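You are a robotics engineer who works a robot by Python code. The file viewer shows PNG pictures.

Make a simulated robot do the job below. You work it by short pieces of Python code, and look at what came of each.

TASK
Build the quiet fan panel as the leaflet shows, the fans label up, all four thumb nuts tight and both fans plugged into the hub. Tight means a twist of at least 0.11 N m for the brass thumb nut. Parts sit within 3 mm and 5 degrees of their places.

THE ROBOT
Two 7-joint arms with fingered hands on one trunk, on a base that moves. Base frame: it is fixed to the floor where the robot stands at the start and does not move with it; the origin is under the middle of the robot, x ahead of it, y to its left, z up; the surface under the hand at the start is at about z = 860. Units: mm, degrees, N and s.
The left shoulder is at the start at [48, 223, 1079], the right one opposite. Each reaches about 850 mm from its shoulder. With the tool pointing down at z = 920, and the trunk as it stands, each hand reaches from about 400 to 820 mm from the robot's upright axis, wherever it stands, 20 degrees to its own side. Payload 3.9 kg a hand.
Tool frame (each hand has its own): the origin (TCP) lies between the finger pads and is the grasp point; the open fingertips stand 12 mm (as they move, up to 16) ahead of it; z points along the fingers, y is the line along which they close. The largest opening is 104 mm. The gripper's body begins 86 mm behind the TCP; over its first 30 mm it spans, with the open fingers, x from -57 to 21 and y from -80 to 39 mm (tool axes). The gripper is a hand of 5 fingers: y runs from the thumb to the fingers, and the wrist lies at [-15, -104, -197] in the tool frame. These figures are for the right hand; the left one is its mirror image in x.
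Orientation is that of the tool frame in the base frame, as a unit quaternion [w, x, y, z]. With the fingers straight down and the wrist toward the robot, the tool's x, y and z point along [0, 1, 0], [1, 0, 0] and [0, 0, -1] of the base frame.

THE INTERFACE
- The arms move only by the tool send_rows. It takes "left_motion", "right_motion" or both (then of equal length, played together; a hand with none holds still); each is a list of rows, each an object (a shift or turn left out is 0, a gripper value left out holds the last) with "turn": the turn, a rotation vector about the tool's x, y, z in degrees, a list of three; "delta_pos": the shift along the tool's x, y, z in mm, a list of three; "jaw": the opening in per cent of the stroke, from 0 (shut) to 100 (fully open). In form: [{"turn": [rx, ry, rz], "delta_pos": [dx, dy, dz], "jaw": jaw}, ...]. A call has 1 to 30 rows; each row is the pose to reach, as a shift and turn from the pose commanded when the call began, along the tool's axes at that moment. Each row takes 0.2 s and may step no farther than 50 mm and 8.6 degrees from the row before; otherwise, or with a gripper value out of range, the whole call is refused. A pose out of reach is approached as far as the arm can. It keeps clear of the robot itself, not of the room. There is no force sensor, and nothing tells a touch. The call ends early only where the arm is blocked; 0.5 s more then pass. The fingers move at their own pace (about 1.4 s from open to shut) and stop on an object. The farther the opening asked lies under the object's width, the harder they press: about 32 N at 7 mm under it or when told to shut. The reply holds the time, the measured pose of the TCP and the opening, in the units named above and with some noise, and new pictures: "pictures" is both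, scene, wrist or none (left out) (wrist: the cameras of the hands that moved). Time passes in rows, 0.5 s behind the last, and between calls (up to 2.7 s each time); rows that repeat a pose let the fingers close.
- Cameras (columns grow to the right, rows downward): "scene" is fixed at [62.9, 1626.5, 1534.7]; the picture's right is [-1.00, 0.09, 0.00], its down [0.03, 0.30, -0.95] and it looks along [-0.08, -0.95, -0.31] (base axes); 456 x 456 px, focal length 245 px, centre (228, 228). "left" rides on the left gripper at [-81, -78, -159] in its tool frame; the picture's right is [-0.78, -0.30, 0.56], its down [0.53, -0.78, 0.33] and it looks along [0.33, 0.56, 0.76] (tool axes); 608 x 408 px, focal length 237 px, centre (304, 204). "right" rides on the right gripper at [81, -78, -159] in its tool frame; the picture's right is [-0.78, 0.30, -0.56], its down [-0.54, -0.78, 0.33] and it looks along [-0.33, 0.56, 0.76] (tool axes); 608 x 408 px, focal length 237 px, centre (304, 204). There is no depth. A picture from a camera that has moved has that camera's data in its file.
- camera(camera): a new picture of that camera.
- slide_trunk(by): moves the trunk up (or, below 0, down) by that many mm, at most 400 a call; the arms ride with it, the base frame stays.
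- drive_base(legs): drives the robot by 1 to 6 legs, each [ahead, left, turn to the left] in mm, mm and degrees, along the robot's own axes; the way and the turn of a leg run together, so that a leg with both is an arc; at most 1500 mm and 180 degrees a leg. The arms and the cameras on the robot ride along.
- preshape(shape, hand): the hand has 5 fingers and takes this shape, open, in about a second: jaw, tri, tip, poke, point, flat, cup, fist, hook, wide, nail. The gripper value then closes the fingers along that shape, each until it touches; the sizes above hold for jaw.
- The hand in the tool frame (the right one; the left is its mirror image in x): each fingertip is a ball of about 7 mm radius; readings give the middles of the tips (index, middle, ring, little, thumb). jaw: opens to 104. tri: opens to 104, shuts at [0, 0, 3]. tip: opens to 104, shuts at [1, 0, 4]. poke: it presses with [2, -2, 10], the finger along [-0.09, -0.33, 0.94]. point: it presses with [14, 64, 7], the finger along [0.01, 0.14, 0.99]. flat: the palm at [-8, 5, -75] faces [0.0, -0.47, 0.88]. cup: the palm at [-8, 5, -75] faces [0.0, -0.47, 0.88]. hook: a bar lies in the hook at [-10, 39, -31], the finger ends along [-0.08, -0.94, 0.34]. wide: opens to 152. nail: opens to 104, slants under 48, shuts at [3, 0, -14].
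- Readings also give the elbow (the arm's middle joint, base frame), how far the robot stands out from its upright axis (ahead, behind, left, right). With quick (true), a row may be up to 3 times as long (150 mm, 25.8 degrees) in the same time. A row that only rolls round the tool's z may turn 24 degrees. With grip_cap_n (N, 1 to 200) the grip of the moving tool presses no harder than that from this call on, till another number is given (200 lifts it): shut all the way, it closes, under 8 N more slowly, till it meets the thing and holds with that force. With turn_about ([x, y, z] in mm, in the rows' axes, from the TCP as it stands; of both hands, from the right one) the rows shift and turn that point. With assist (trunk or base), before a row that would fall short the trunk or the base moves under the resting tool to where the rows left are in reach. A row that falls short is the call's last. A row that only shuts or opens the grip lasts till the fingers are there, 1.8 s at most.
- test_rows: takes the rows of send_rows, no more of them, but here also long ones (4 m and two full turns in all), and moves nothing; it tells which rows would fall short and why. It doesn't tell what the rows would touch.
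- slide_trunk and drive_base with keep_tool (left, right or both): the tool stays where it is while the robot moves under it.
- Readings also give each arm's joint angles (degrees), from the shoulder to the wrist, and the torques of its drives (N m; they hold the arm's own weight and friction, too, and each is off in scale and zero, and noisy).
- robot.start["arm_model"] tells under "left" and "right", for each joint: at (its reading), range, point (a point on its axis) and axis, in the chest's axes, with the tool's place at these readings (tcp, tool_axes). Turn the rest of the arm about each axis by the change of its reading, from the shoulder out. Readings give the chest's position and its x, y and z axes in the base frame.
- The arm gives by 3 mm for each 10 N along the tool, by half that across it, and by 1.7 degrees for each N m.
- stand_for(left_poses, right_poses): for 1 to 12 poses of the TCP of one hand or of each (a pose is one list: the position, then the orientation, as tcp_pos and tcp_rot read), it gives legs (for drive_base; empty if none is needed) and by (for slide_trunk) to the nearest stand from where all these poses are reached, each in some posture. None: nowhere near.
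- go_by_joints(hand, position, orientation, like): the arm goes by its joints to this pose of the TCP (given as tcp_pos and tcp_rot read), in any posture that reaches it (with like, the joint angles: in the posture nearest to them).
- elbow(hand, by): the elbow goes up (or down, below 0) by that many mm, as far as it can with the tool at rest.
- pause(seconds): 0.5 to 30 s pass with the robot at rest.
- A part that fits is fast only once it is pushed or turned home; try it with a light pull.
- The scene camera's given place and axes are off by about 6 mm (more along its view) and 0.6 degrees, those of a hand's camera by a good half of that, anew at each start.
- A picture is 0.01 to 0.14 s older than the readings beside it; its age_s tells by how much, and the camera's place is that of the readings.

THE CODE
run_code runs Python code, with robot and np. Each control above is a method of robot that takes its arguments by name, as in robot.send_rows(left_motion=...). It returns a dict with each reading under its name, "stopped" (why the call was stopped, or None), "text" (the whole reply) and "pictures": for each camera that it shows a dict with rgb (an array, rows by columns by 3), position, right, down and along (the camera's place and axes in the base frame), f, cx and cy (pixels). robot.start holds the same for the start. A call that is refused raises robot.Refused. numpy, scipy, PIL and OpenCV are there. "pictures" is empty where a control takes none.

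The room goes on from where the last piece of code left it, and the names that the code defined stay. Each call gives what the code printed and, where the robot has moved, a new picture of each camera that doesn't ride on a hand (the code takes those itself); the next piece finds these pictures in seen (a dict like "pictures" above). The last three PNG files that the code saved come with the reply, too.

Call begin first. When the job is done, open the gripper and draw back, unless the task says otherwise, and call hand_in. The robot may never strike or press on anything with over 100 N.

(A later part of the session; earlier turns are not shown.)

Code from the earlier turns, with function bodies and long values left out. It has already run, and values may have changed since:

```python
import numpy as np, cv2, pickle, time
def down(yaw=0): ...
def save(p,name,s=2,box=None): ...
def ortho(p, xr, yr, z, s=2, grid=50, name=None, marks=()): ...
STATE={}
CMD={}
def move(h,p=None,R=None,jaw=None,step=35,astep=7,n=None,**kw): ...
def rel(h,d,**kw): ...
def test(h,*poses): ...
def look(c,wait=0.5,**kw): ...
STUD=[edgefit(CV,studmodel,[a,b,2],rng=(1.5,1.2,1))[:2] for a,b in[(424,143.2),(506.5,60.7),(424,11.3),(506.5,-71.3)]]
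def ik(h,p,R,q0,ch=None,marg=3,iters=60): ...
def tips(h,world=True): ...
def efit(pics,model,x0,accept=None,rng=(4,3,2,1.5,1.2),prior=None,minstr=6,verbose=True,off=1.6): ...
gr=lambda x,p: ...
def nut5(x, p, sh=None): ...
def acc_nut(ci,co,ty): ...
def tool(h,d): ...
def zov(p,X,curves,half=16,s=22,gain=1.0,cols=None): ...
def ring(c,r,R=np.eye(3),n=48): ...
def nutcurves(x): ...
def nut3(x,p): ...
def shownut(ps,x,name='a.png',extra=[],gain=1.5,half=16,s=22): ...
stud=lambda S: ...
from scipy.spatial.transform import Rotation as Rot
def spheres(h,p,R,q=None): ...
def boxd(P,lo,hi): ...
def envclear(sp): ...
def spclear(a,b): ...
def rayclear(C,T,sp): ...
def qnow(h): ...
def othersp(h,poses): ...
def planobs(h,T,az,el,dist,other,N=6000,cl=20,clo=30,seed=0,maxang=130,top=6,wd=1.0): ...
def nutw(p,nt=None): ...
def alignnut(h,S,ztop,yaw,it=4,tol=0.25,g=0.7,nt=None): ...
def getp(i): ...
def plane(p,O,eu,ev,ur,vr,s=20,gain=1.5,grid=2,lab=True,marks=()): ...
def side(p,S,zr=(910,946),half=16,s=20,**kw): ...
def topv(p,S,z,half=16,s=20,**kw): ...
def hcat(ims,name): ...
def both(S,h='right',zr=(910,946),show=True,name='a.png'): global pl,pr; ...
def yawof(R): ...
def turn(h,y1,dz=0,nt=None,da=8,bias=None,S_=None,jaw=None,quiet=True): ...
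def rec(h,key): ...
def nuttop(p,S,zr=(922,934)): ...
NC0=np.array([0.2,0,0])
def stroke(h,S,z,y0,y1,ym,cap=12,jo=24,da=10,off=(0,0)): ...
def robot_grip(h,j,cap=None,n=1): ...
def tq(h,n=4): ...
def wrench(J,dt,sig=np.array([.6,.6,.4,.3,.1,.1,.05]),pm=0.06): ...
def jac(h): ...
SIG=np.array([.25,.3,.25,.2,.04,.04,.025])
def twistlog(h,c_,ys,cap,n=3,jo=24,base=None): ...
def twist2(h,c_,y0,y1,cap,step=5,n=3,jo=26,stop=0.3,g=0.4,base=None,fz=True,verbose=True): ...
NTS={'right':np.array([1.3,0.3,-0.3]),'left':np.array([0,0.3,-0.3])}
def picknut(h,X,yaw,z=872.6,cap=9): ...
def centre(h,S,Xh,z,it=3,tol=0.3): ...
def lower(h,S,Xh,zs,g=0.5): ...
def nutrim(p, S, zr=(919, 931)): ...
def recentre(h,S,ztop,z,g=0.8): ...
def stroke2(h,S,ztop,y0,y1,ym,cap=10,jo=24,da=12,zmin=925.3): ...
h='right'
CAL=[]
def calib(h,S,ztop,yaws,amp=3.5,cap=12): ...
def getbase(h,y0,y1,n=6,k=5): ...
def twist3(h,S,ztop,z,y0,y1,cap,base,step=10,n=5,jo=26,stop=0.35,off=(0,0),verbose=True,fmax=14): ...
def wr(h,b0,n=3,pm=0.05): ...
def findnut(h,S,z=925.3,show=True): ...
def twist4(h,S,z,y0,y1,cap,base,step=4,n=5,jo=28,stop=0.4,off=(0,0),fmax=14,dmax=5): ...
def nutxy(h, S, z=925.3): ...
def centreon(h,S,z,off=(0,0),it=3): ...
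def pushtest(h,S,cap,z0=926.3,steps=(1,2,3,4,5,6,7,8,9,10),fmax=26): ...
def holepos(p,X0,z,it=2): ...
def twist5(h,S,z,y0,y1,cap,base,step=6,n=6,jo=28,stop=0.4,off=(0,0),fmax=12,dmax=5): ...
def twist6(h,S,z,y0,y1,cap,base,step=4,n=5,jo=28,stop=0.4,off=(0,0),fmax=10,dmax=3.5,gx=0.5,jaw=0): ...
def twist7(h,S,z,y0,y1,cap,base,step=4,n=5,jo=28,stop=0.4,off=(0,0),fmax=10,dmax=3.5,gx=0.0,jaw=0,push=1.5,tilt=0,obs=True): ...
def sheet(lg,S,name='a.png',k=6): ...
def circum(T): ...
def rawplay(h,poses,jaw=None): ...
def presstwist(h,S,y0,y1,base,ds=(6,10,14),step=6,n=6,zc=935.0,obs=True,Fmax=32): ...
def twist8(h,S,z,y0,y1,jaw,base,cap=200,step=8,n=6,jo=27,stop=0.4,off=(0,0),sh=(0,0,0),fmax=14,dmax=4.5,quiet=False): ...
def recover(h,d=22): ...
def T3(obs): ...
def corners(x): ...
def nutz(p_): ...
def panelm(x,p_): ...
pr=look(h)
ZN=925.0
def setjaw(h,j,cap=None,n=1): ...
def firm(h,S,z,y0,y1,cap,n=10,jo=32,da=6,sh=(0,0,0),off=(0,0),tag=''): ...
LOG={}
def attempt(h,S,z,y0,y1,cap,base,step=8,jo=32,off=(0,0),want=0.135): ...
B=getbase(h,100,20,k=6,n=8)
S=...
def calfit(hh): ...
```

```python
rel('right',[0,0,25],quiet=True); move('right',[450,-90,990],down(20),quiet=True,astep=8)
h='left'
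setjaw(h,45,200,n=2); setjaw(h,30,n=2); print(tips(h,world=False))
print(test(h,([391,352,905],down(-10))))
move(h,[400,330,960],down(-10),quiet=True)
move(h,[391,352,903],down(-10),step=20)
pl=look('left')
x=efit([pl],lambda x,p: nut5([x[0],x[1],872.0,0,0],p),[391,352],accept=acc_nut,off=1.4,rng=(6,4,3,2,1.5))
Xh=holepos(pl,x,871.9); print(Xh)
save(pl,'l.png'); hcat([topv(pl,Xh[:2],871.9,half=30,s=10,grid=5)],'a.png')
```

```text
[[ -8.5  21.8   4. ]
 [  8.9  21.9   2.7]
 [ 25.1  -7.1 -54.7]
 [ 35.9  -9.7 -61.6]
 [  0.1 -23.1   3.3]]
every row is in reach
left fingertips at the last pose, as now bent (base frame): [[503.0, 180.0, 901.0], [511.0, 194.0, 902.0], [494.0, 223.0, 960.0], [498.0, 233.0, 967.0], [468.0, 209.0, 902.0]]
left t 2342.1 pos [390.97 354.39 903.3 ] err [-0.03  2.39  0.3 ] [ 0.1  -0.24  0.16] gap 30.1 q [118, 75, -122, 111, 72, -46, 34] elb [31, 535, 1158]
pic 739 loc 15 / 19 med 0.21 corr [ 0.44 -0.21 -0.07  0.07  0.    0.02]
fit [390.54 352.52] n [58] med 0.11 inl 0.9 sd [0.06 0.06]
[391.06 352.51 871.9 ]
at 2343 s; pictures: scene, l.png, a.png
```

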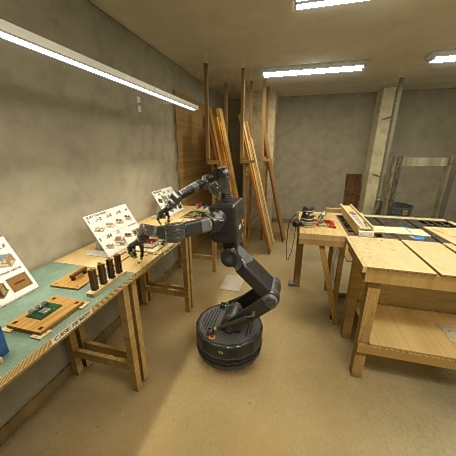

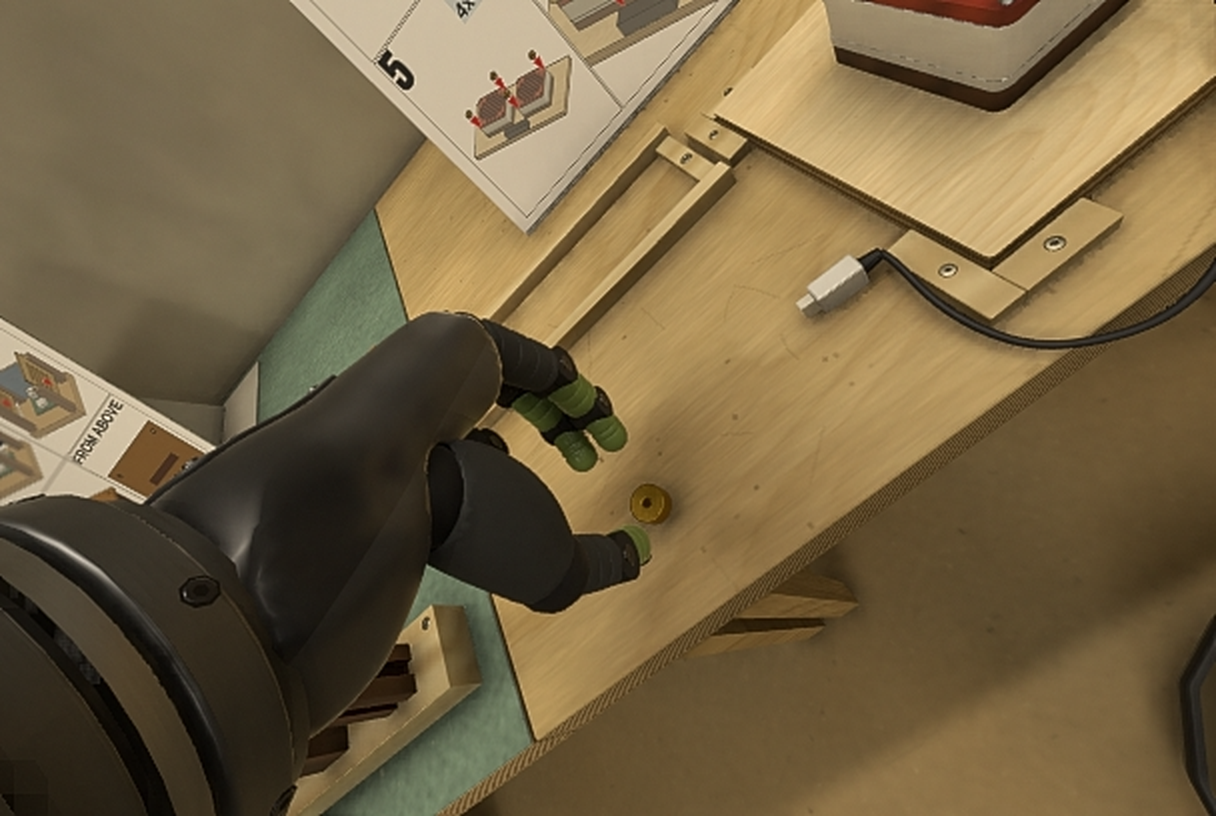

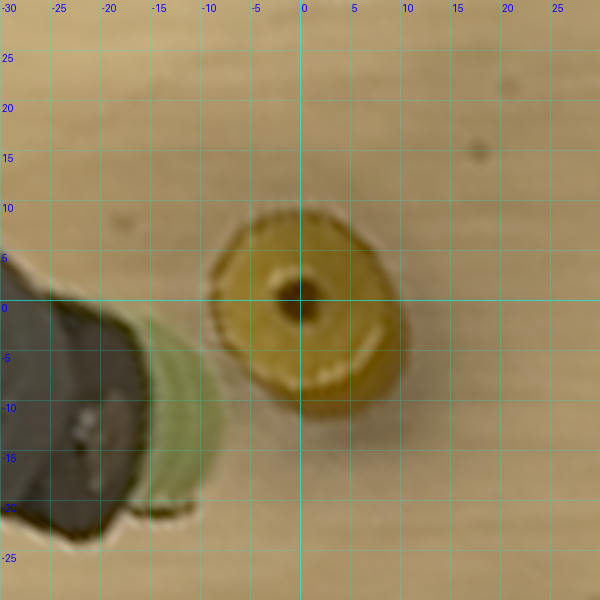

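```python
NT=picknut('left',Xh,-10); print(NT)
S=STUD[0]+[0.6,-0.3]
oth=othersp('left',[([S[0],S[1],926],down(y)) for y in (30,0,-30,-65,-100)])
res=planobs('right',[S[0],S[1],926],(-150,-80),(10,24),(170,270),oth,N=80000,cl=25,clo=30,maxang=75,top=10,seed=3)
```

```text
e [-0.11 -0.44 -9.79]
left t 2345.3 pos [390.45 352.61 873.7 ] err [-0.22  0.4   1.1 ] [ 0.1  -0.24  0.16] gap 30.1 q [114, 74, -123, 110, 67, -42, 37] elb [35, 534, 1154]
e [-0.22  1.14 -1.42] true z 873.02
left t 2347.3 pos [389.44 352.45 871.5 ] err [-1.23  0.25 -1.1 ] [ 0.1  -0.24  0.16] gap 7.2 q [114, 74, -123, 110, 67, -42, 37] elb [39, 536, 1153]
   tips [[-8.3, 12.3, 3.6], [8.5, 12.0, 5.3], [25.3, -6.9, -57.8], [35.9, -8.1, -64.6], [0.1, -13.1, 3.1]]
left t 2348.1 pos [389.44 352.45 871.3 ] err [-1.23  0.25 -1.3 ] [ 0.1  -0.24  0.16] gap 8.1 q [114, 75, -123, 110, 67, -42, 37] elb [39, 536, 1153]
   tips [[-9.2, 10.9, 3.4], [9.4, 12.0, 4.3], [25.8, -6.2, -64.4], [37.8, -5.7, -70.0], [0.1, -13.1, 3.1]]
nt [0.8  1.11 0.66]
moved in hand [ 0.08 -0.18  0.  ] [ -9.2  10.9   3.4   9.4  12.    4.3   0.1 -13.1   3.1]
[0.64 1.22 0.66]
0 p [551.  74. 967.] z [ 0.61  0.52 -0.6 ] D 175 az -105 el 17 uv -199 -91 ang 69 q [ 76.  23. -81.  76. -15.   4.  68.] cl 29 35 elb [ 225. -331. 1033.]
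1 p [577. 103. 943.] z [ 0.34  0.61 -0.72] D 179 az -85 el 21 uv -222 -95 ang 69 q [  99.    1. -138.   43.   59.   42.   51.] cl 29 59 elb [ 260. -215. 1140.]
2 p [564.  60. 950.] z [ 0.54  0.43 -0.72] D 184 az -100 el 20 uv -199 -133 ang 62 q [  90.   22. -101.   72.   14.    5.   56.] cl 26 52 elb [ 241. -323. 1101.]
3 p [556. 107. 964.] z [ 0.25  0.74 -0.63] D 190 az -90 el 24 uv -217 -8 ang 71 q [  96.    7. -126.   48.   54.   43.   54.] cl 25 51 elb [ 259. -245. 1125.]
4 p [540.  62. 969.] z [ 0.63  0.52 -0.58] D 190 az -107 el 15 uv -178 -87 ang 71 q [ 74.  26. -79.  80. -19.   4.  69.] cl 29 32 elb [ 217. -346. 1028.]
5 p [561.  59. 964.] z [ 0.52  0.54 -0.67] D 193 az -100 el 22 uv -237 -84 ang 63 q [ 83.  24. -90.  72.   7.   7.  62.] cl 33 57 elb [ 233. -334. 1067.]
6 p [575. 100. 947.] z [ 0.3   0.63 -0.71] D 191 az -84 el 21 uv -214 -88 ang 71 q [  99.   -1. -144.   38.   61.   49.   54.] cl 33 60 elb [ 260. -205. 1137.]
7 p [564.  64. 963.] z [ 0.54  0.49 -0.69] D 193 az -98 el 21 uv -204 -117 ang 67 q [  91.   21. -101.   69.   17.   11.   52.] cl 36 51 elb [ 242. -321. 1103.]
8 p [550.  55. 963.] z [ 0.6   0.43 -0.68] D 195 az -104 el 19 uv -172 -118 ang 67 q [ 89.  25. -97.  78.   6.   3.  57.] cl 30 39 elb [ 234. -341. 1096.]
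9 p [554.  48. 985.] z [ 0.69  0.55 -0.47] D 193 az -103 el 12 uv -234 -113 ang 75 q [ 63.  23. -62.  78. -39.   9.  76.] cl 26 54 elb [ 198. -335.  976.]
140 cands
at 2351 s; pictures: scene, a.png
```

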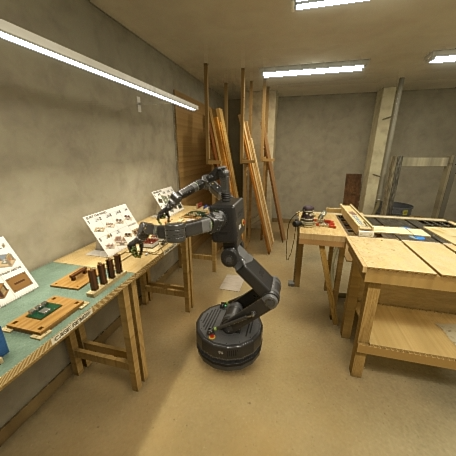

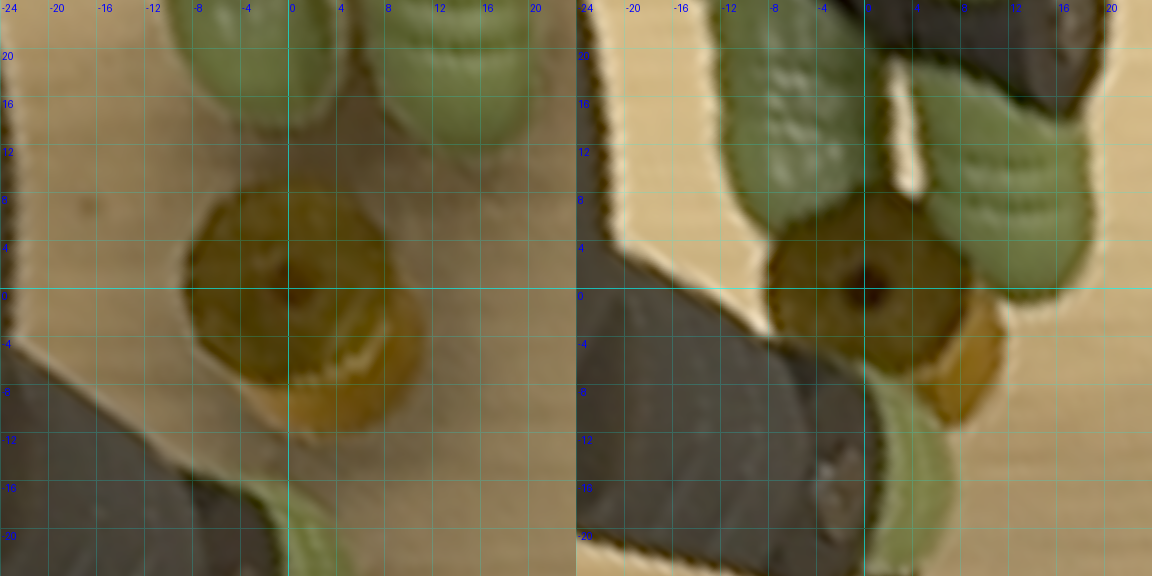

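```python
def pathclear(h,p1,R1,n=10,other=None):
    p0,R0=CMD[h]; q=qnow(h); sl=Rot.from_matrix(R0.T@R1).as_rotvec(); out=[]
    o='left' if h=='right' else 'right'
    if other is None: other=spheres(o,*CMD[o],qnow(o))
    for t in np.linspace(0,1,n+1):
        p_=p0*(1-t)+np.array(p1)*t; R_=R0@Rot.from_rotvec(sl*t).as_matrix(); q,ok=ik(h,p_,R_,q); sp=spheres(h,p_,R_,q)
        out.append((envclear(sp),spclear(sp,other),ok))
    out=np.array(out); print('path env %.0f other %.0f ok %s'%(out[:,0].min(),out[:,1].min(),out[:,2].all())); return out[:,0].min(),out[:,1].min()
pO,RO,qO=res[7]
setjaw('right',8,n=2)
a_,b_=pathclear('right',pO,RO); assert a_>15 and b_>20
print(test('right',(pO,RO)))
move('right',pO,RO,step=20,astep=6)
print('clear',envclear(spheres('right',pO,RO,qnow('right'))))
move(h,[400,320,965],down(-8),step=20,quiet=True)
a_,b_=pathclear(h,[S[0],S[1],965],down(-8)); assert b_>15
move(h,[S[0],S[1],965],down(-8),step=30,quiet=True)
move(h,[S[0],S[1],942],down(-8),step=8)
Xh,I=both(S,h)
Ia,eu=side(pr,S,zr=(908,930),half=10,s=25); Ib,eu2=side(pl,S,zr=(905,930),half=10,s=25); print(eu,eu2)
hcat([Ia,Ib,topv(pl,S,913.5,half=10,s=25)],'b.png')
spO=spheres('right',*CMD['right'],qnow('right'))
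for y in (60,45,30,0,-30,-60,-90,-120):
    print(y, round(spclear(othersp(h,[([S[0],S[1],926],down(y))]),spO)),end='; ')
print(STATE["left joints allow a turn about the tool's z of"])
```

```text
path env 26 other 260 ok True
every row is in reach
right fingertips at the last pose, as now bent (base frame): [[552.0, -118.0, 964.0], [563.0, -131.0, 970.0], [527.0, -170.0, 1004.0], [529.0, -181.0, 1011.0], [548.0, -140.0, 953.0]]
right t 2356.1 pos [562.17  64.14 961.  ] err [-1.83  0.02 -1.64] [-0.23 -0.17  0.1 ] gap 10.0 q [92, 21, -104, 70, 27, 11, 44] elb [246, -326, 1111]
clear 36.38579985561754
path env 18 other 61 ok True
left t 2360.2 pos [423.44 142.09 942.5 ] err [-0.35 -0.69  0.5 ] [-0.07 -0.09  0.01] gap 8.9 q [112, 42, -113, 110, 63, -59, 71] elb [177, 429, 1212]
model [425.52 143.31 942.32] hole-S [2.06 0.76] u 1.96 tcp-cmd [0.43 0.08 0.98] nloc 35 127
[ 0.99 -0.11  0.  ] [ 0.61 -0.79  0.  ]
60 21; 45 41; 30 59; 0 71; -30 56; -60 51; -90 56; -120 59; [200.0, -150.0]
at 2361 s; pictures: scene, a.png, b.png
```

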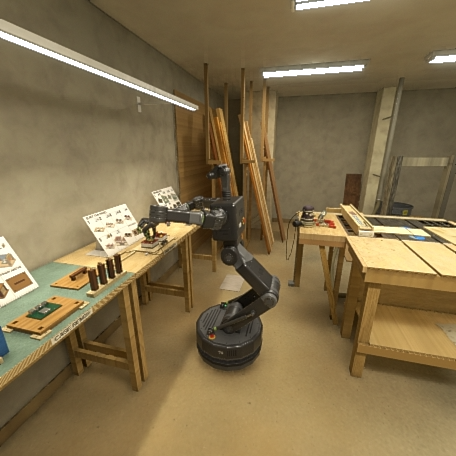

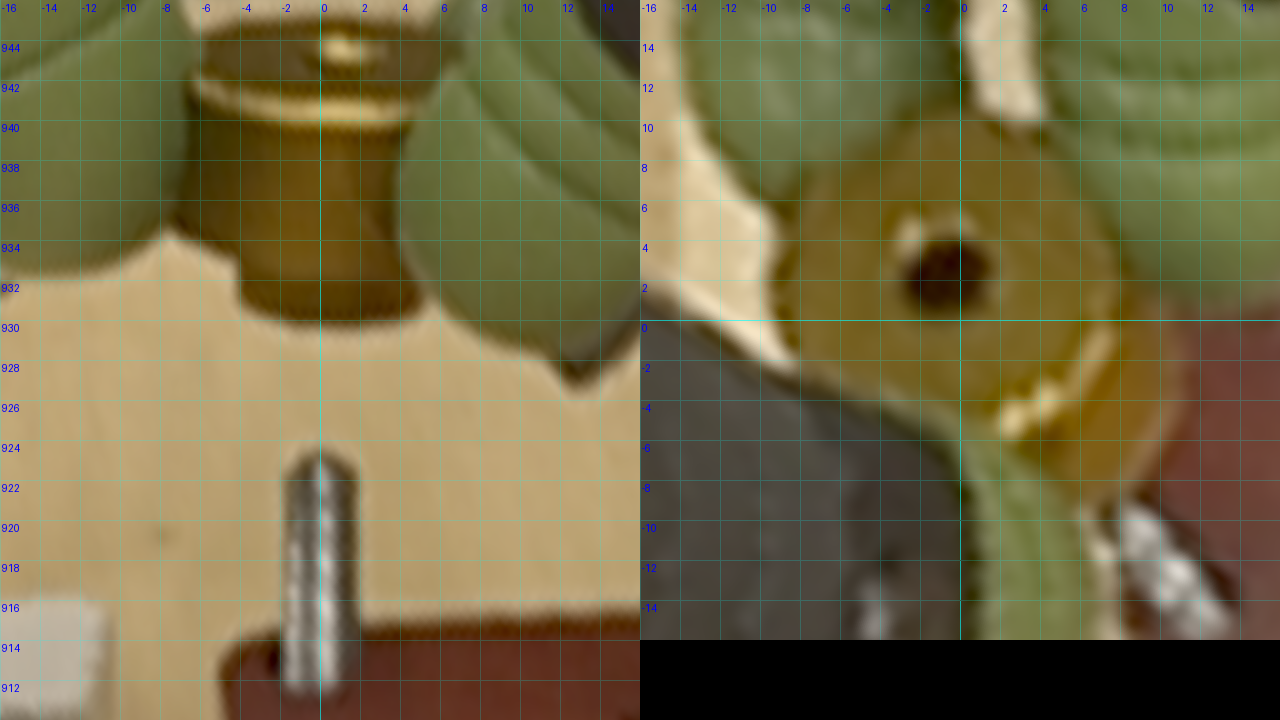

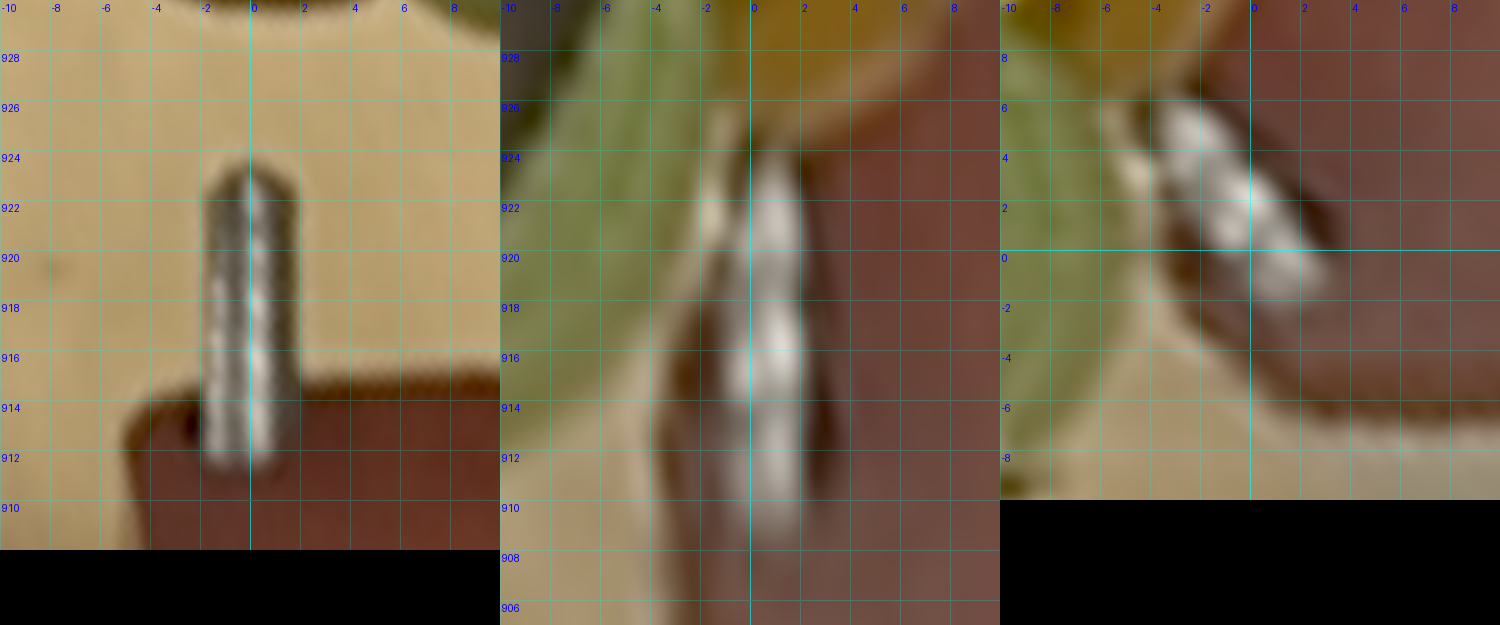

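```python
S=np.array([424.95,142.75])
Xh=holepos(pl,[425.8,143.4],942.5); NT=pl['Rt'].T@(Xh-pl['pt']); print(NT)
Xh,ims=centre(h,S,Xh,936.3)
hcat(ims[-1:]+[topv(pl,S,Xh[2])],'a.png')
```

```text
[0.81 1.43 0.48]
model [424.6  142.49 935.96] hole-S [-1.34  0.04] u -1.33 tcp-cmd [ 0.04 -0.22  0.33] nloc 35 127
model [425.85 142.18 935.62] hole-S [-0.17 -0.62] u -0.10 tcp-cmd [ 0.48 -0.51 -0.21] nloc 36 127
model [425.66 143.41 936.42] hole-S [-0.37  0.5 ] u -0.43 tcp-cmd [0.2  0.35 0.18] nloc 35 127
at 2364 s; pictures: scene, a.png
```

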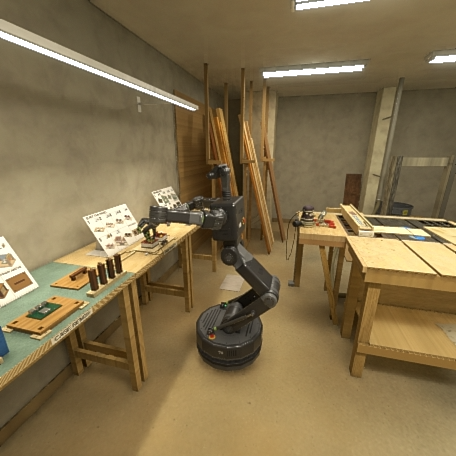

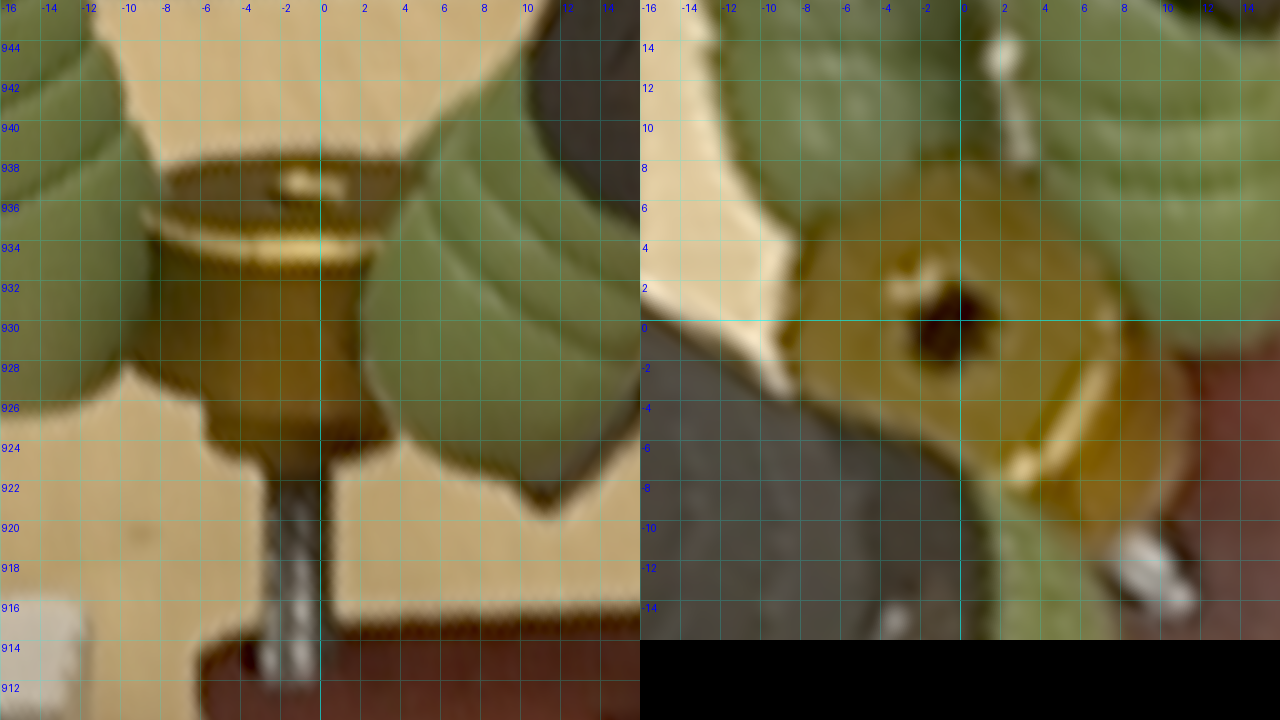

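```python
S=np.array([424.6,142.75])
Xh,ims=lower(h,S,Xh,[934.2,931.8,929.5,927.4])
hcat([ims[0],ims[-2],ims[-1]],'a.png')
```

```text
model [426.07 143.09 933.75] hole-S [0.34 0.16] u 0.32 tcp-cmd [ 0.6   0.28 -0.27] nloc 35 123
model [424.93 143.46 932.33] hole-S [0.1  0.17] u 0.08 tcp-cmd [-0.37  0.73  0.26] nloc 36 122
model [425.37 143.01 929.54] hole-S [ 0.37 -0.25] u 0.40 tcp-cmd [0.11 0.36 0.3 ] nloc 34 120
model [425.29 142.88 927.18] hole-S [-0.02  0.01] u -0.02 tcp-cmd [0.22 0.11 0.08] nloc 36 118
at 2369 s; pictures: scene, a.png
```

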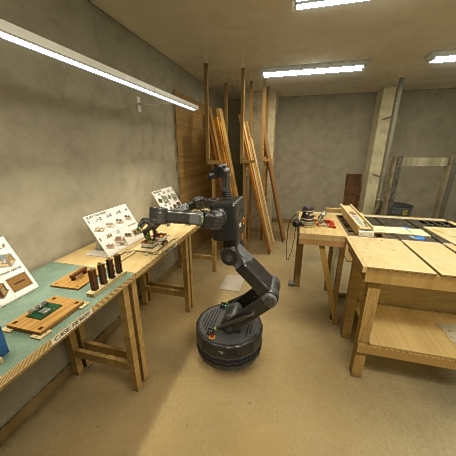

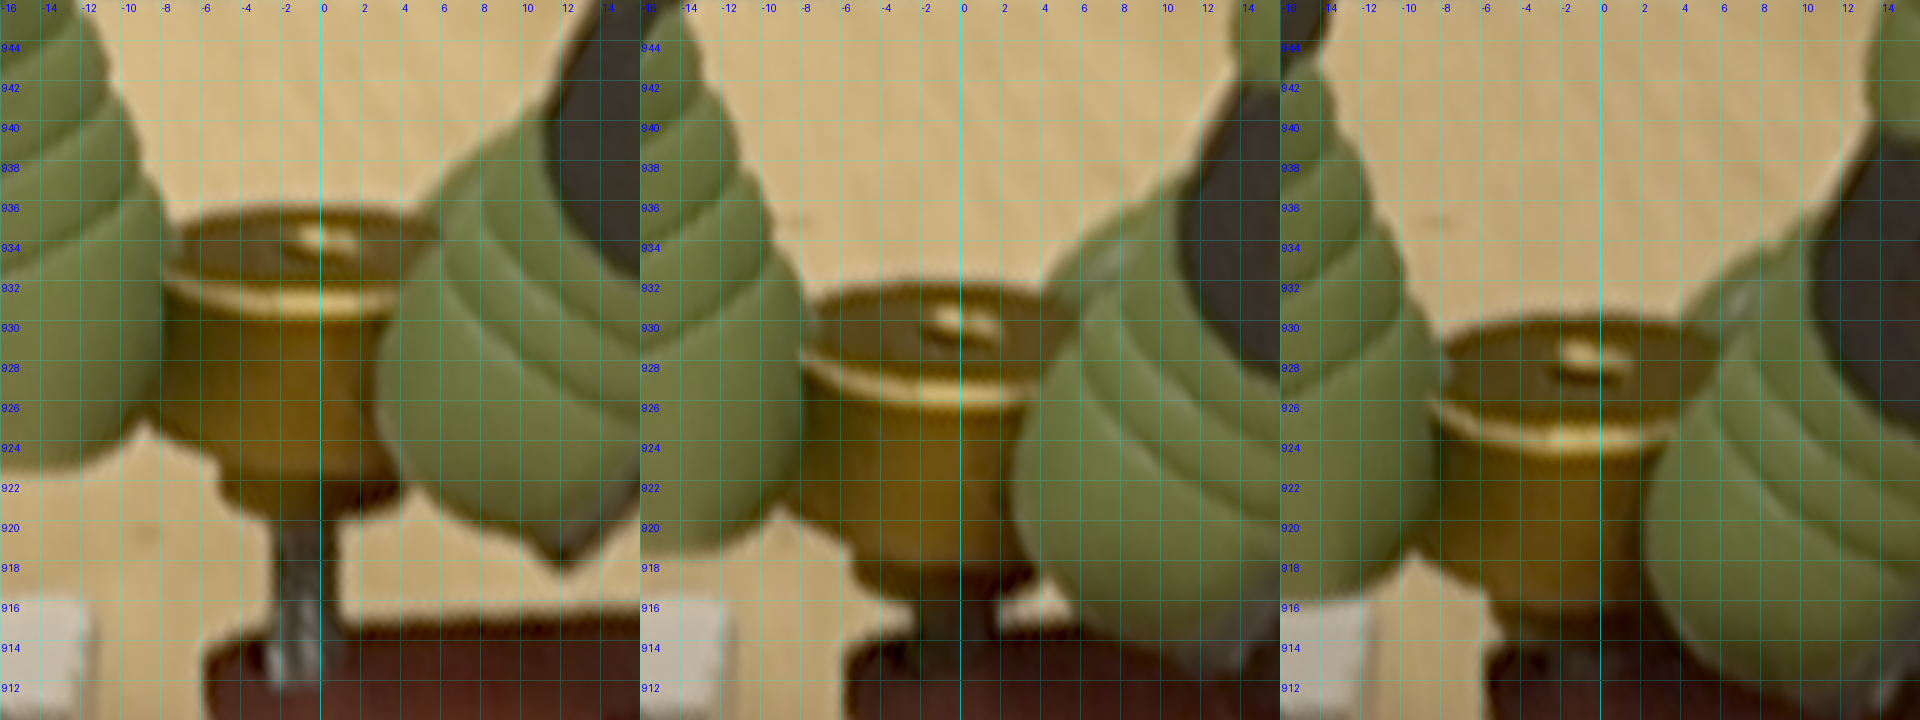

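```python
NTS['left']=np.array([0.3,0.9,-0.3])
print(nutrim(pr,S))
print(test(h,*[(CMD[h][0],down(y)) for y in (-40,-80,-120)]))
move(h,CMD[h][0]-[0,0,0.5],CMD[h][1],quiet=True)
turn(h,-120,nt=NC0,dz=-0.2)
robot_grip(h,26)
zt=927.6; ims=[]
for k in range(4):
    po,z_,Sm=stroke2(h,S,zt,35,-120,-8,jo=26); ims.append(side(po,Sm,zr=(908,932),half=12)[0])
    if abs(z_-zt)<0.9: zt=z_+0.2
    if np.linalg.norm(Sm-S)<2.5: S=Sm
hcat(ims,'a.png')
```

```text
927.5999999999924
every row is in reach
left fingertips at the last pose, as now bent (base frame): [[432.0, -11.0, 923.0], [444.0, -25.0, 924.0], [465.0, -27.0, 993.0], [475.0, -35.0, 998.0], [456.0, -2.0, 925.0]]
top 927.15 S [422.9 142.4] e0 [-0.8 -0.8  0.7] tips [ -8.9  11.1   9.1  11.9  -0.1 -12.7] -> [ -9.3  10.7   8.2  11.2  -0.3 -13.5] defl [ 1.2  0.8 -2.2]
top 927.25 S [423.6 142.2] e0 [-0.  -0.8  0.1] tips [ -8.7  11.4   8.6  12.5   0.2 -13. ] -> [ -9.5  10.4  10.1  10.3  -0.1 -13.5] defl [ 1.8  0.4 -1.2]
top 926.75 S [423.9 142. ] e0 [0.6 0.1 0.1] tips [ -8.7  11.2   8.3  13.1  -0.4 -14. ] -> [ -7.4  11.4   9.8  10.8  -0.8 -13.4] defl [-0.1  2.7  0.1]
top 926.35 S [424.  141.9] e0 [ 0.5  0.7 -0.9] tips [ -9.6   9.9   8.6  12.3  -0.4 -13.4] -> [ -9.5   8.9   8.6   9.6  -0.5 -14.5] defl [-1.9  1.8  2.2]
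at 2420 s; pictures: scene, a.png
```

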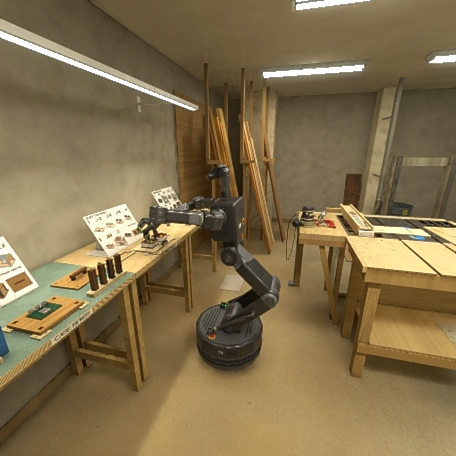

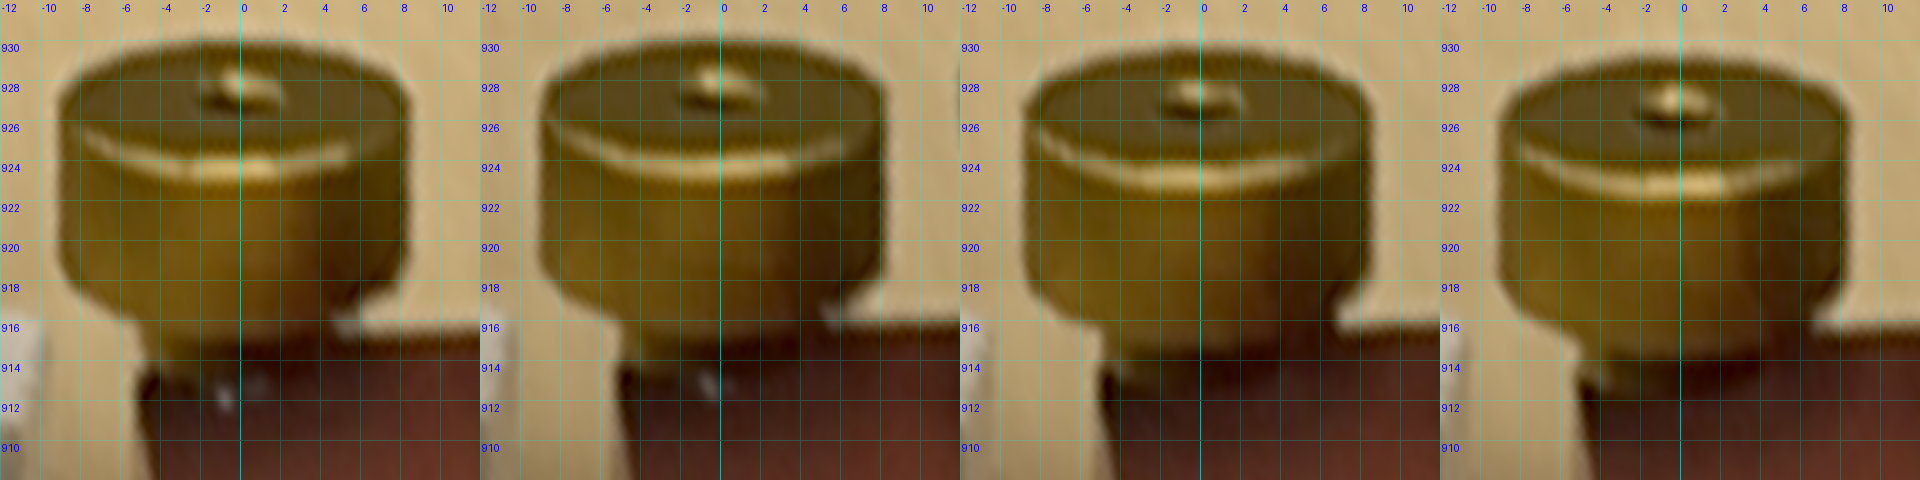

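```python
po,z_,Sm=stroke2(h,S,zt,35,-120,-8,jo=26); S0=Sm.copy(); TURN={0:112+5*155}
rel(h,[0,0,35],quiet=True)
print(test(h,([560,380,965],down(20)),([625,421,903],down(20))))
move(h,[500,330,975],down(10),quiet=True)
a_,b_=pathclear(h,[625,421,965],down(20))
move(h,[625,421,965],down(20),quiet=True)
pl=look('left'); save(pl,'l.png'); ortho(pl,(540,720),(320,520),871.9,s=4,grid=20,name='a.png')
print(STATE['left_elbow'])
```

```text
top 926.15 S [424.1 142. ] e0 [ 0.1  0.1 -0.8] tips [ -8.6   9.9   8.7  11.8   0.  -12.6] -> [ -9.6   8.1   9.2  11.   -0.6 -13.8] defl [1.5 1.1 0.4]
every row is in reach
left fingertips at the last pose, as now bent (base frame): [[751.0, 175.0, 900.0], [751.0, 192.0, 900.0], [724.0, 208.0, 960.0], [723.0, 219.0, 966.0], [709.0, 183.0, 901.0]]
path env 72 other 174 ok True
pic 775 not located 4
[332.1, 293.1, 1171.0]
at 2437 s; pictures: scene, l.png, a.png
```

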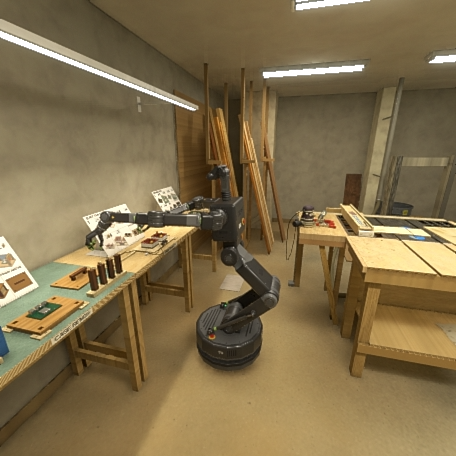

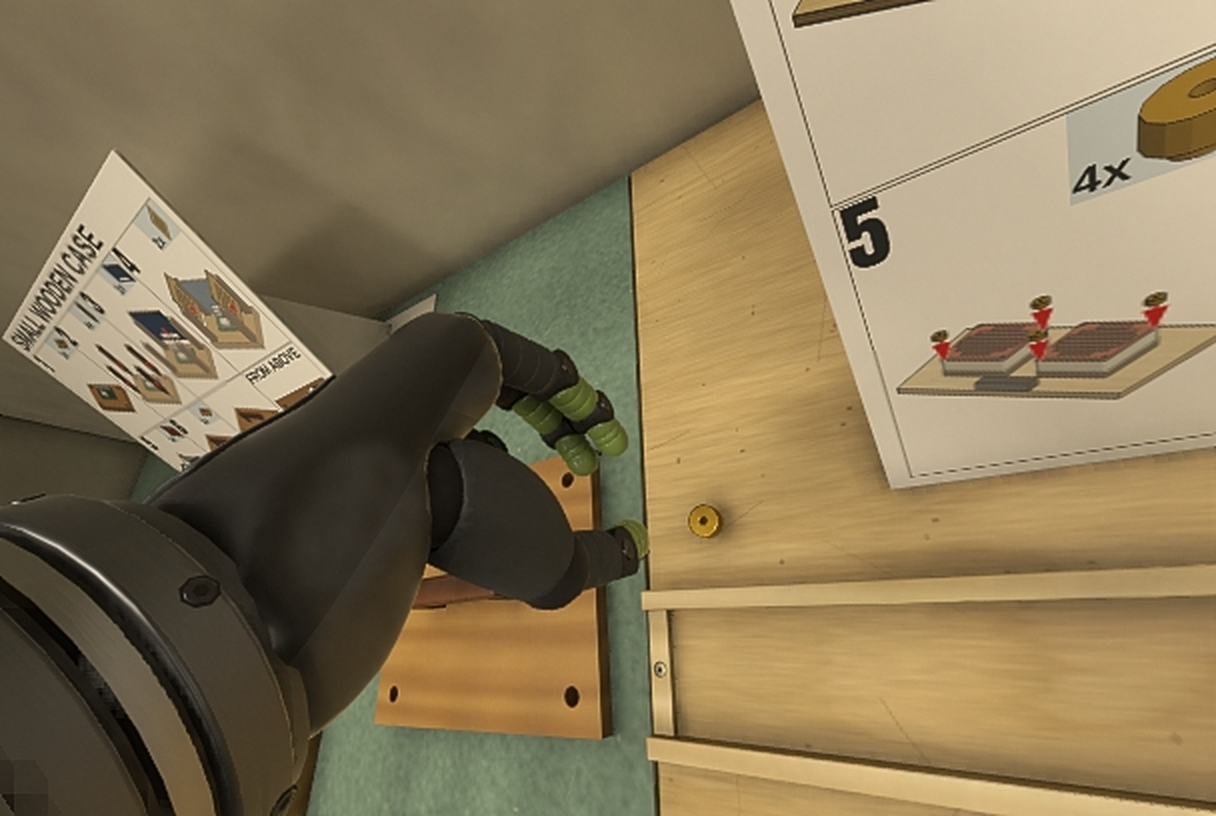

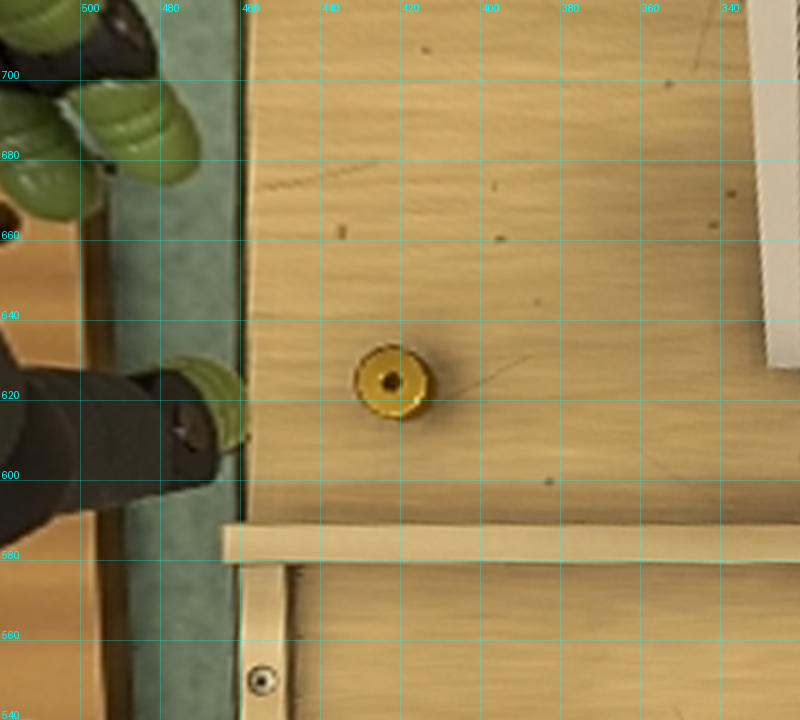

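```python
move(h,[624.5,422,905],down(25),step=20,quiet=True)
pl=look('left'); Xh=holepos(pl,[624.5,422],871.9); print(Xh); assert np.linalg.norm(Xh[:2]-[624.5,422])<3
NT=picknut('left',Xh,25); print(NT)
S=STUD[1]+[0.6,-0.5]
oth=othersp('left',[([S[0],S[1],926],down(y)) for y in (30,0,-30,-65,-100)])
res=planobs('right',[S[0],S[1],926],(-150,-85),(10,24),(170,270),oth,N=80000,cl=25,clo=30,maxang=50,top=8,seed=4)
```

```text
pic 776 not located 0
[624.56 422.51 871.9 ]
e [  1.35  -1.6  -11.62]
left t 2441.4 pos [624.23 421.95 873.6 ] err [-0.71  1.36  1.  ] [-0.19 -0.17 -0.06] gap 27.2 q [93, 32, -107, 33, 83, -47, 36] elb [220, 377, 1124]
e [-2.08  0.42 -1.83] true z 873.43
left t 2443.6 pos [624.09 422.32 873.5 ] err [-0.85  1.74  0.9 ] [-0.19 -0.17 -0.06] gap 12.1 q [93, 32, -107, 34, 83, -47, 36] elb [220, 377, 1124]
   tips [[-9.1, 13.7, 4.0], [9.1, 13.1, 4.8], [24.4, -6.9, -61.7], [35.2, -7.0, -66.8], [-0.6, -12.6, 3.4]]
left t 2444.3 pos [624.09 422.32 873.6 ] err [-0.85  1.74  1.  ] [-0.19 -0.17  0.11] gap 11.4 q [93, 32, -107, 34, 83, -47, 36] elb [220, 377, 1124]
   tips [[-9.1, 13.7, 4.0], [9.1, 12.3, 4.5], [24.5, -6.6, -65.1], [37.0, -6.0, -70.3], [-0.6, -12.6, 3.4]]
nt [ 3.89 -5.18  1.51]
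moved in hand [-1.78  0.68  0.  ] [ -9.1  13.7   4.    8.9  11.8   3.   -0.6 -12.6   3.4]
[ 5.26 -6.5   1.5 ]
0 p [636. -11. 983.] z [ 0.68  0.44 -0.59] D 171 az -107 el 22 uv -226 -101 ang 11 q [ 88.  22. -98.  55.  25.  20.  38.] cl 33 32 elb [ 240. -325. 1097.]
1 p [605. -42. 949.] z [ 0.64  0.32 -0.69] D 172 az -124 el 22 uv -198 -72 ang 25 q [ 72.  30. -74.  76.  24. -10.  35.] cl 31 33 elb [ 204. -367. 1028.]
2 p [612. -37. 961.] z [ 0.67  0.4  -0.62] D 179 az -118 el 18 uv -198 -78 ang 18 q [ 76.  30. -81.  70.  27.   4.  33.] cl 26 38 elb [ 212. -365. 1047.]
3 p [612. -50. 965.] z [ 0.71  0.32 -0.62] D 178 az -120 el 19 uv -220 -94 ang 23 q [ 70.  30. -71.  75.  22.  -6.  30.] cl 28 34 elb [ 200. -369. 1022.]
4 p [614. -13. 975.] z [ 0.58  0.65 -0.5 ] D 173 az -117 el 24 uv -239 51 ang 35 q [ 71.  25. -75.  63.  37.  15.  38.] cl 38 44 elb [ 213. -342. 1018.]
5 p [ 634.    8. 1018.] z [ 0.69  0.63 -0.36] D 178 az -96 el 15 uv -233 -115 ang 26 q [ 85.  14. -93.  36.  21.  48.  30.] cl 27 32 elb [ 249. -282. 1080.]
6 p [642. -22. 978.] z [ 0.67  0.37 -0.64] D 186 az -103 el 21 uv -193 -144 ang 12 q [  94.   20. -109.   51.   23.   24.   42.] cl 26 37 elb [ 246. -314. 1127.]
7 p [640. -24. 979.] z [ 0.62  0.47 -0.63] D 189 az -103 el 21 uv -226 -108 ang 7 q [  91.   21. -105.   50.   27.   27.   45.] cl 27 49 elb [ 244. -318. 1110.]
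598 cands
at 2448 s; pictures: scene, a.png
```

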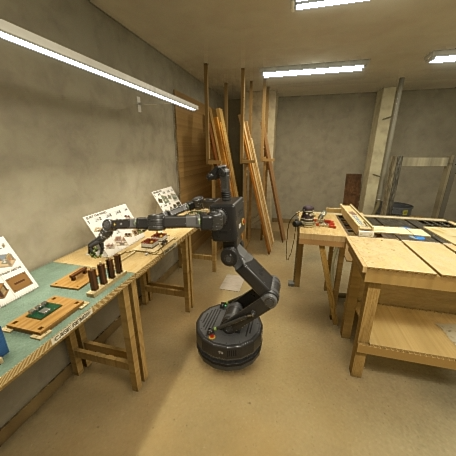

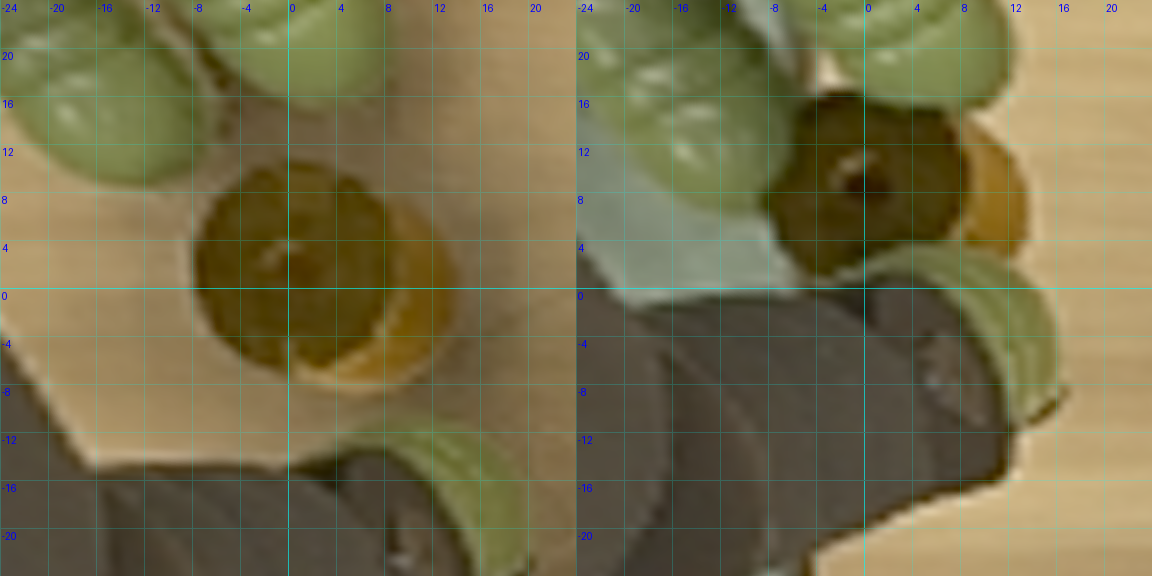

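```python
NT=np.array([0.3,1.5,0.8])
pO,RO,qO=res[7]
a_,b_=pathclear('right',pO,RO); assert a_>15 and b_>20
move('right',pO,RO,step=20,astep=6)
print('clear',envclear(spheres('right',pO,RO,qnow('right'))))
move(h,[615,415,965],down(25),step=20,quiet=True)
a_,b_=pathclear(h,[530,330,968],down(10)); move(h,[530,330,968],down(10),quiet=True)
a_,b_=pathclear(h,[S[0],S[1],968],down(-13)); assert b_>15
move(h,[S[0],S[1],968],down(-13),step=30,quiet=True)
move(h,[S[0],S[1],942],down(-13),step=8)
Xh,I=both(S,h)
Ia,eu=side(pr,S,zr=(908,930),half=10,s=25); Ib,eu2=side(pl,S,zr=(905,930),half=10,s=25); print(eu,eu2)
hcat([Ia,Ib,topv(pl,S,913.5,half=10,s=25)],'b.png')
spO=spheres('right',*CMD['right'],qnow('right'))
for y in (60,45,30,0,-30,-60,-90,-120):
    sp_=othersp(h,[([S[0],S[1],926],down(y))]); print(y, round(spclear(sp_,spO)),round(envclear(sp_[5:])),end='; ')
print(STATE["left joints allow a turn about the tool's z of"])
```

```text
path env 27 other 195 ok True
right t 2449.3 pos [636.72 -24.61 977.4 ] err [-3.33 -0.52 -1.51] [-0.14  0.19  0.05] gap 10.0 q [91, 21, -105, 51, 26, 26, 46] elb [242, -326, 1112]
clear 27.389496136211356
path env 72 other 257 ok True
path env 21 other 58 ok True
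left t 2456.2 pos [505.53  60.98 942.4 ] err [-0.73  0.84  0.4 ] [ 0.18 -0.31 -0.03] gap 10.8 q [103, 26, -102, 86, 67, -59, 57] elb [232, 347, 1177]
model [507.76  59.8  942.24] hole-S [ 0.88 -0.95] u 1.06 tcp-cmd [-0.04 -0.3   1.04] nloc 66 129
[ 0.98 -0.21  0.  ] [ 0.54 -0.84  0.  ]
60 5 16; 45 26 16; 30 49 16; 0 71 16; -30 56 16; -60 49 16; -90 53 16; -120 56 16; [90.0, -110.0]
at 2457 s; pictures: scene, a.png, b.png
```

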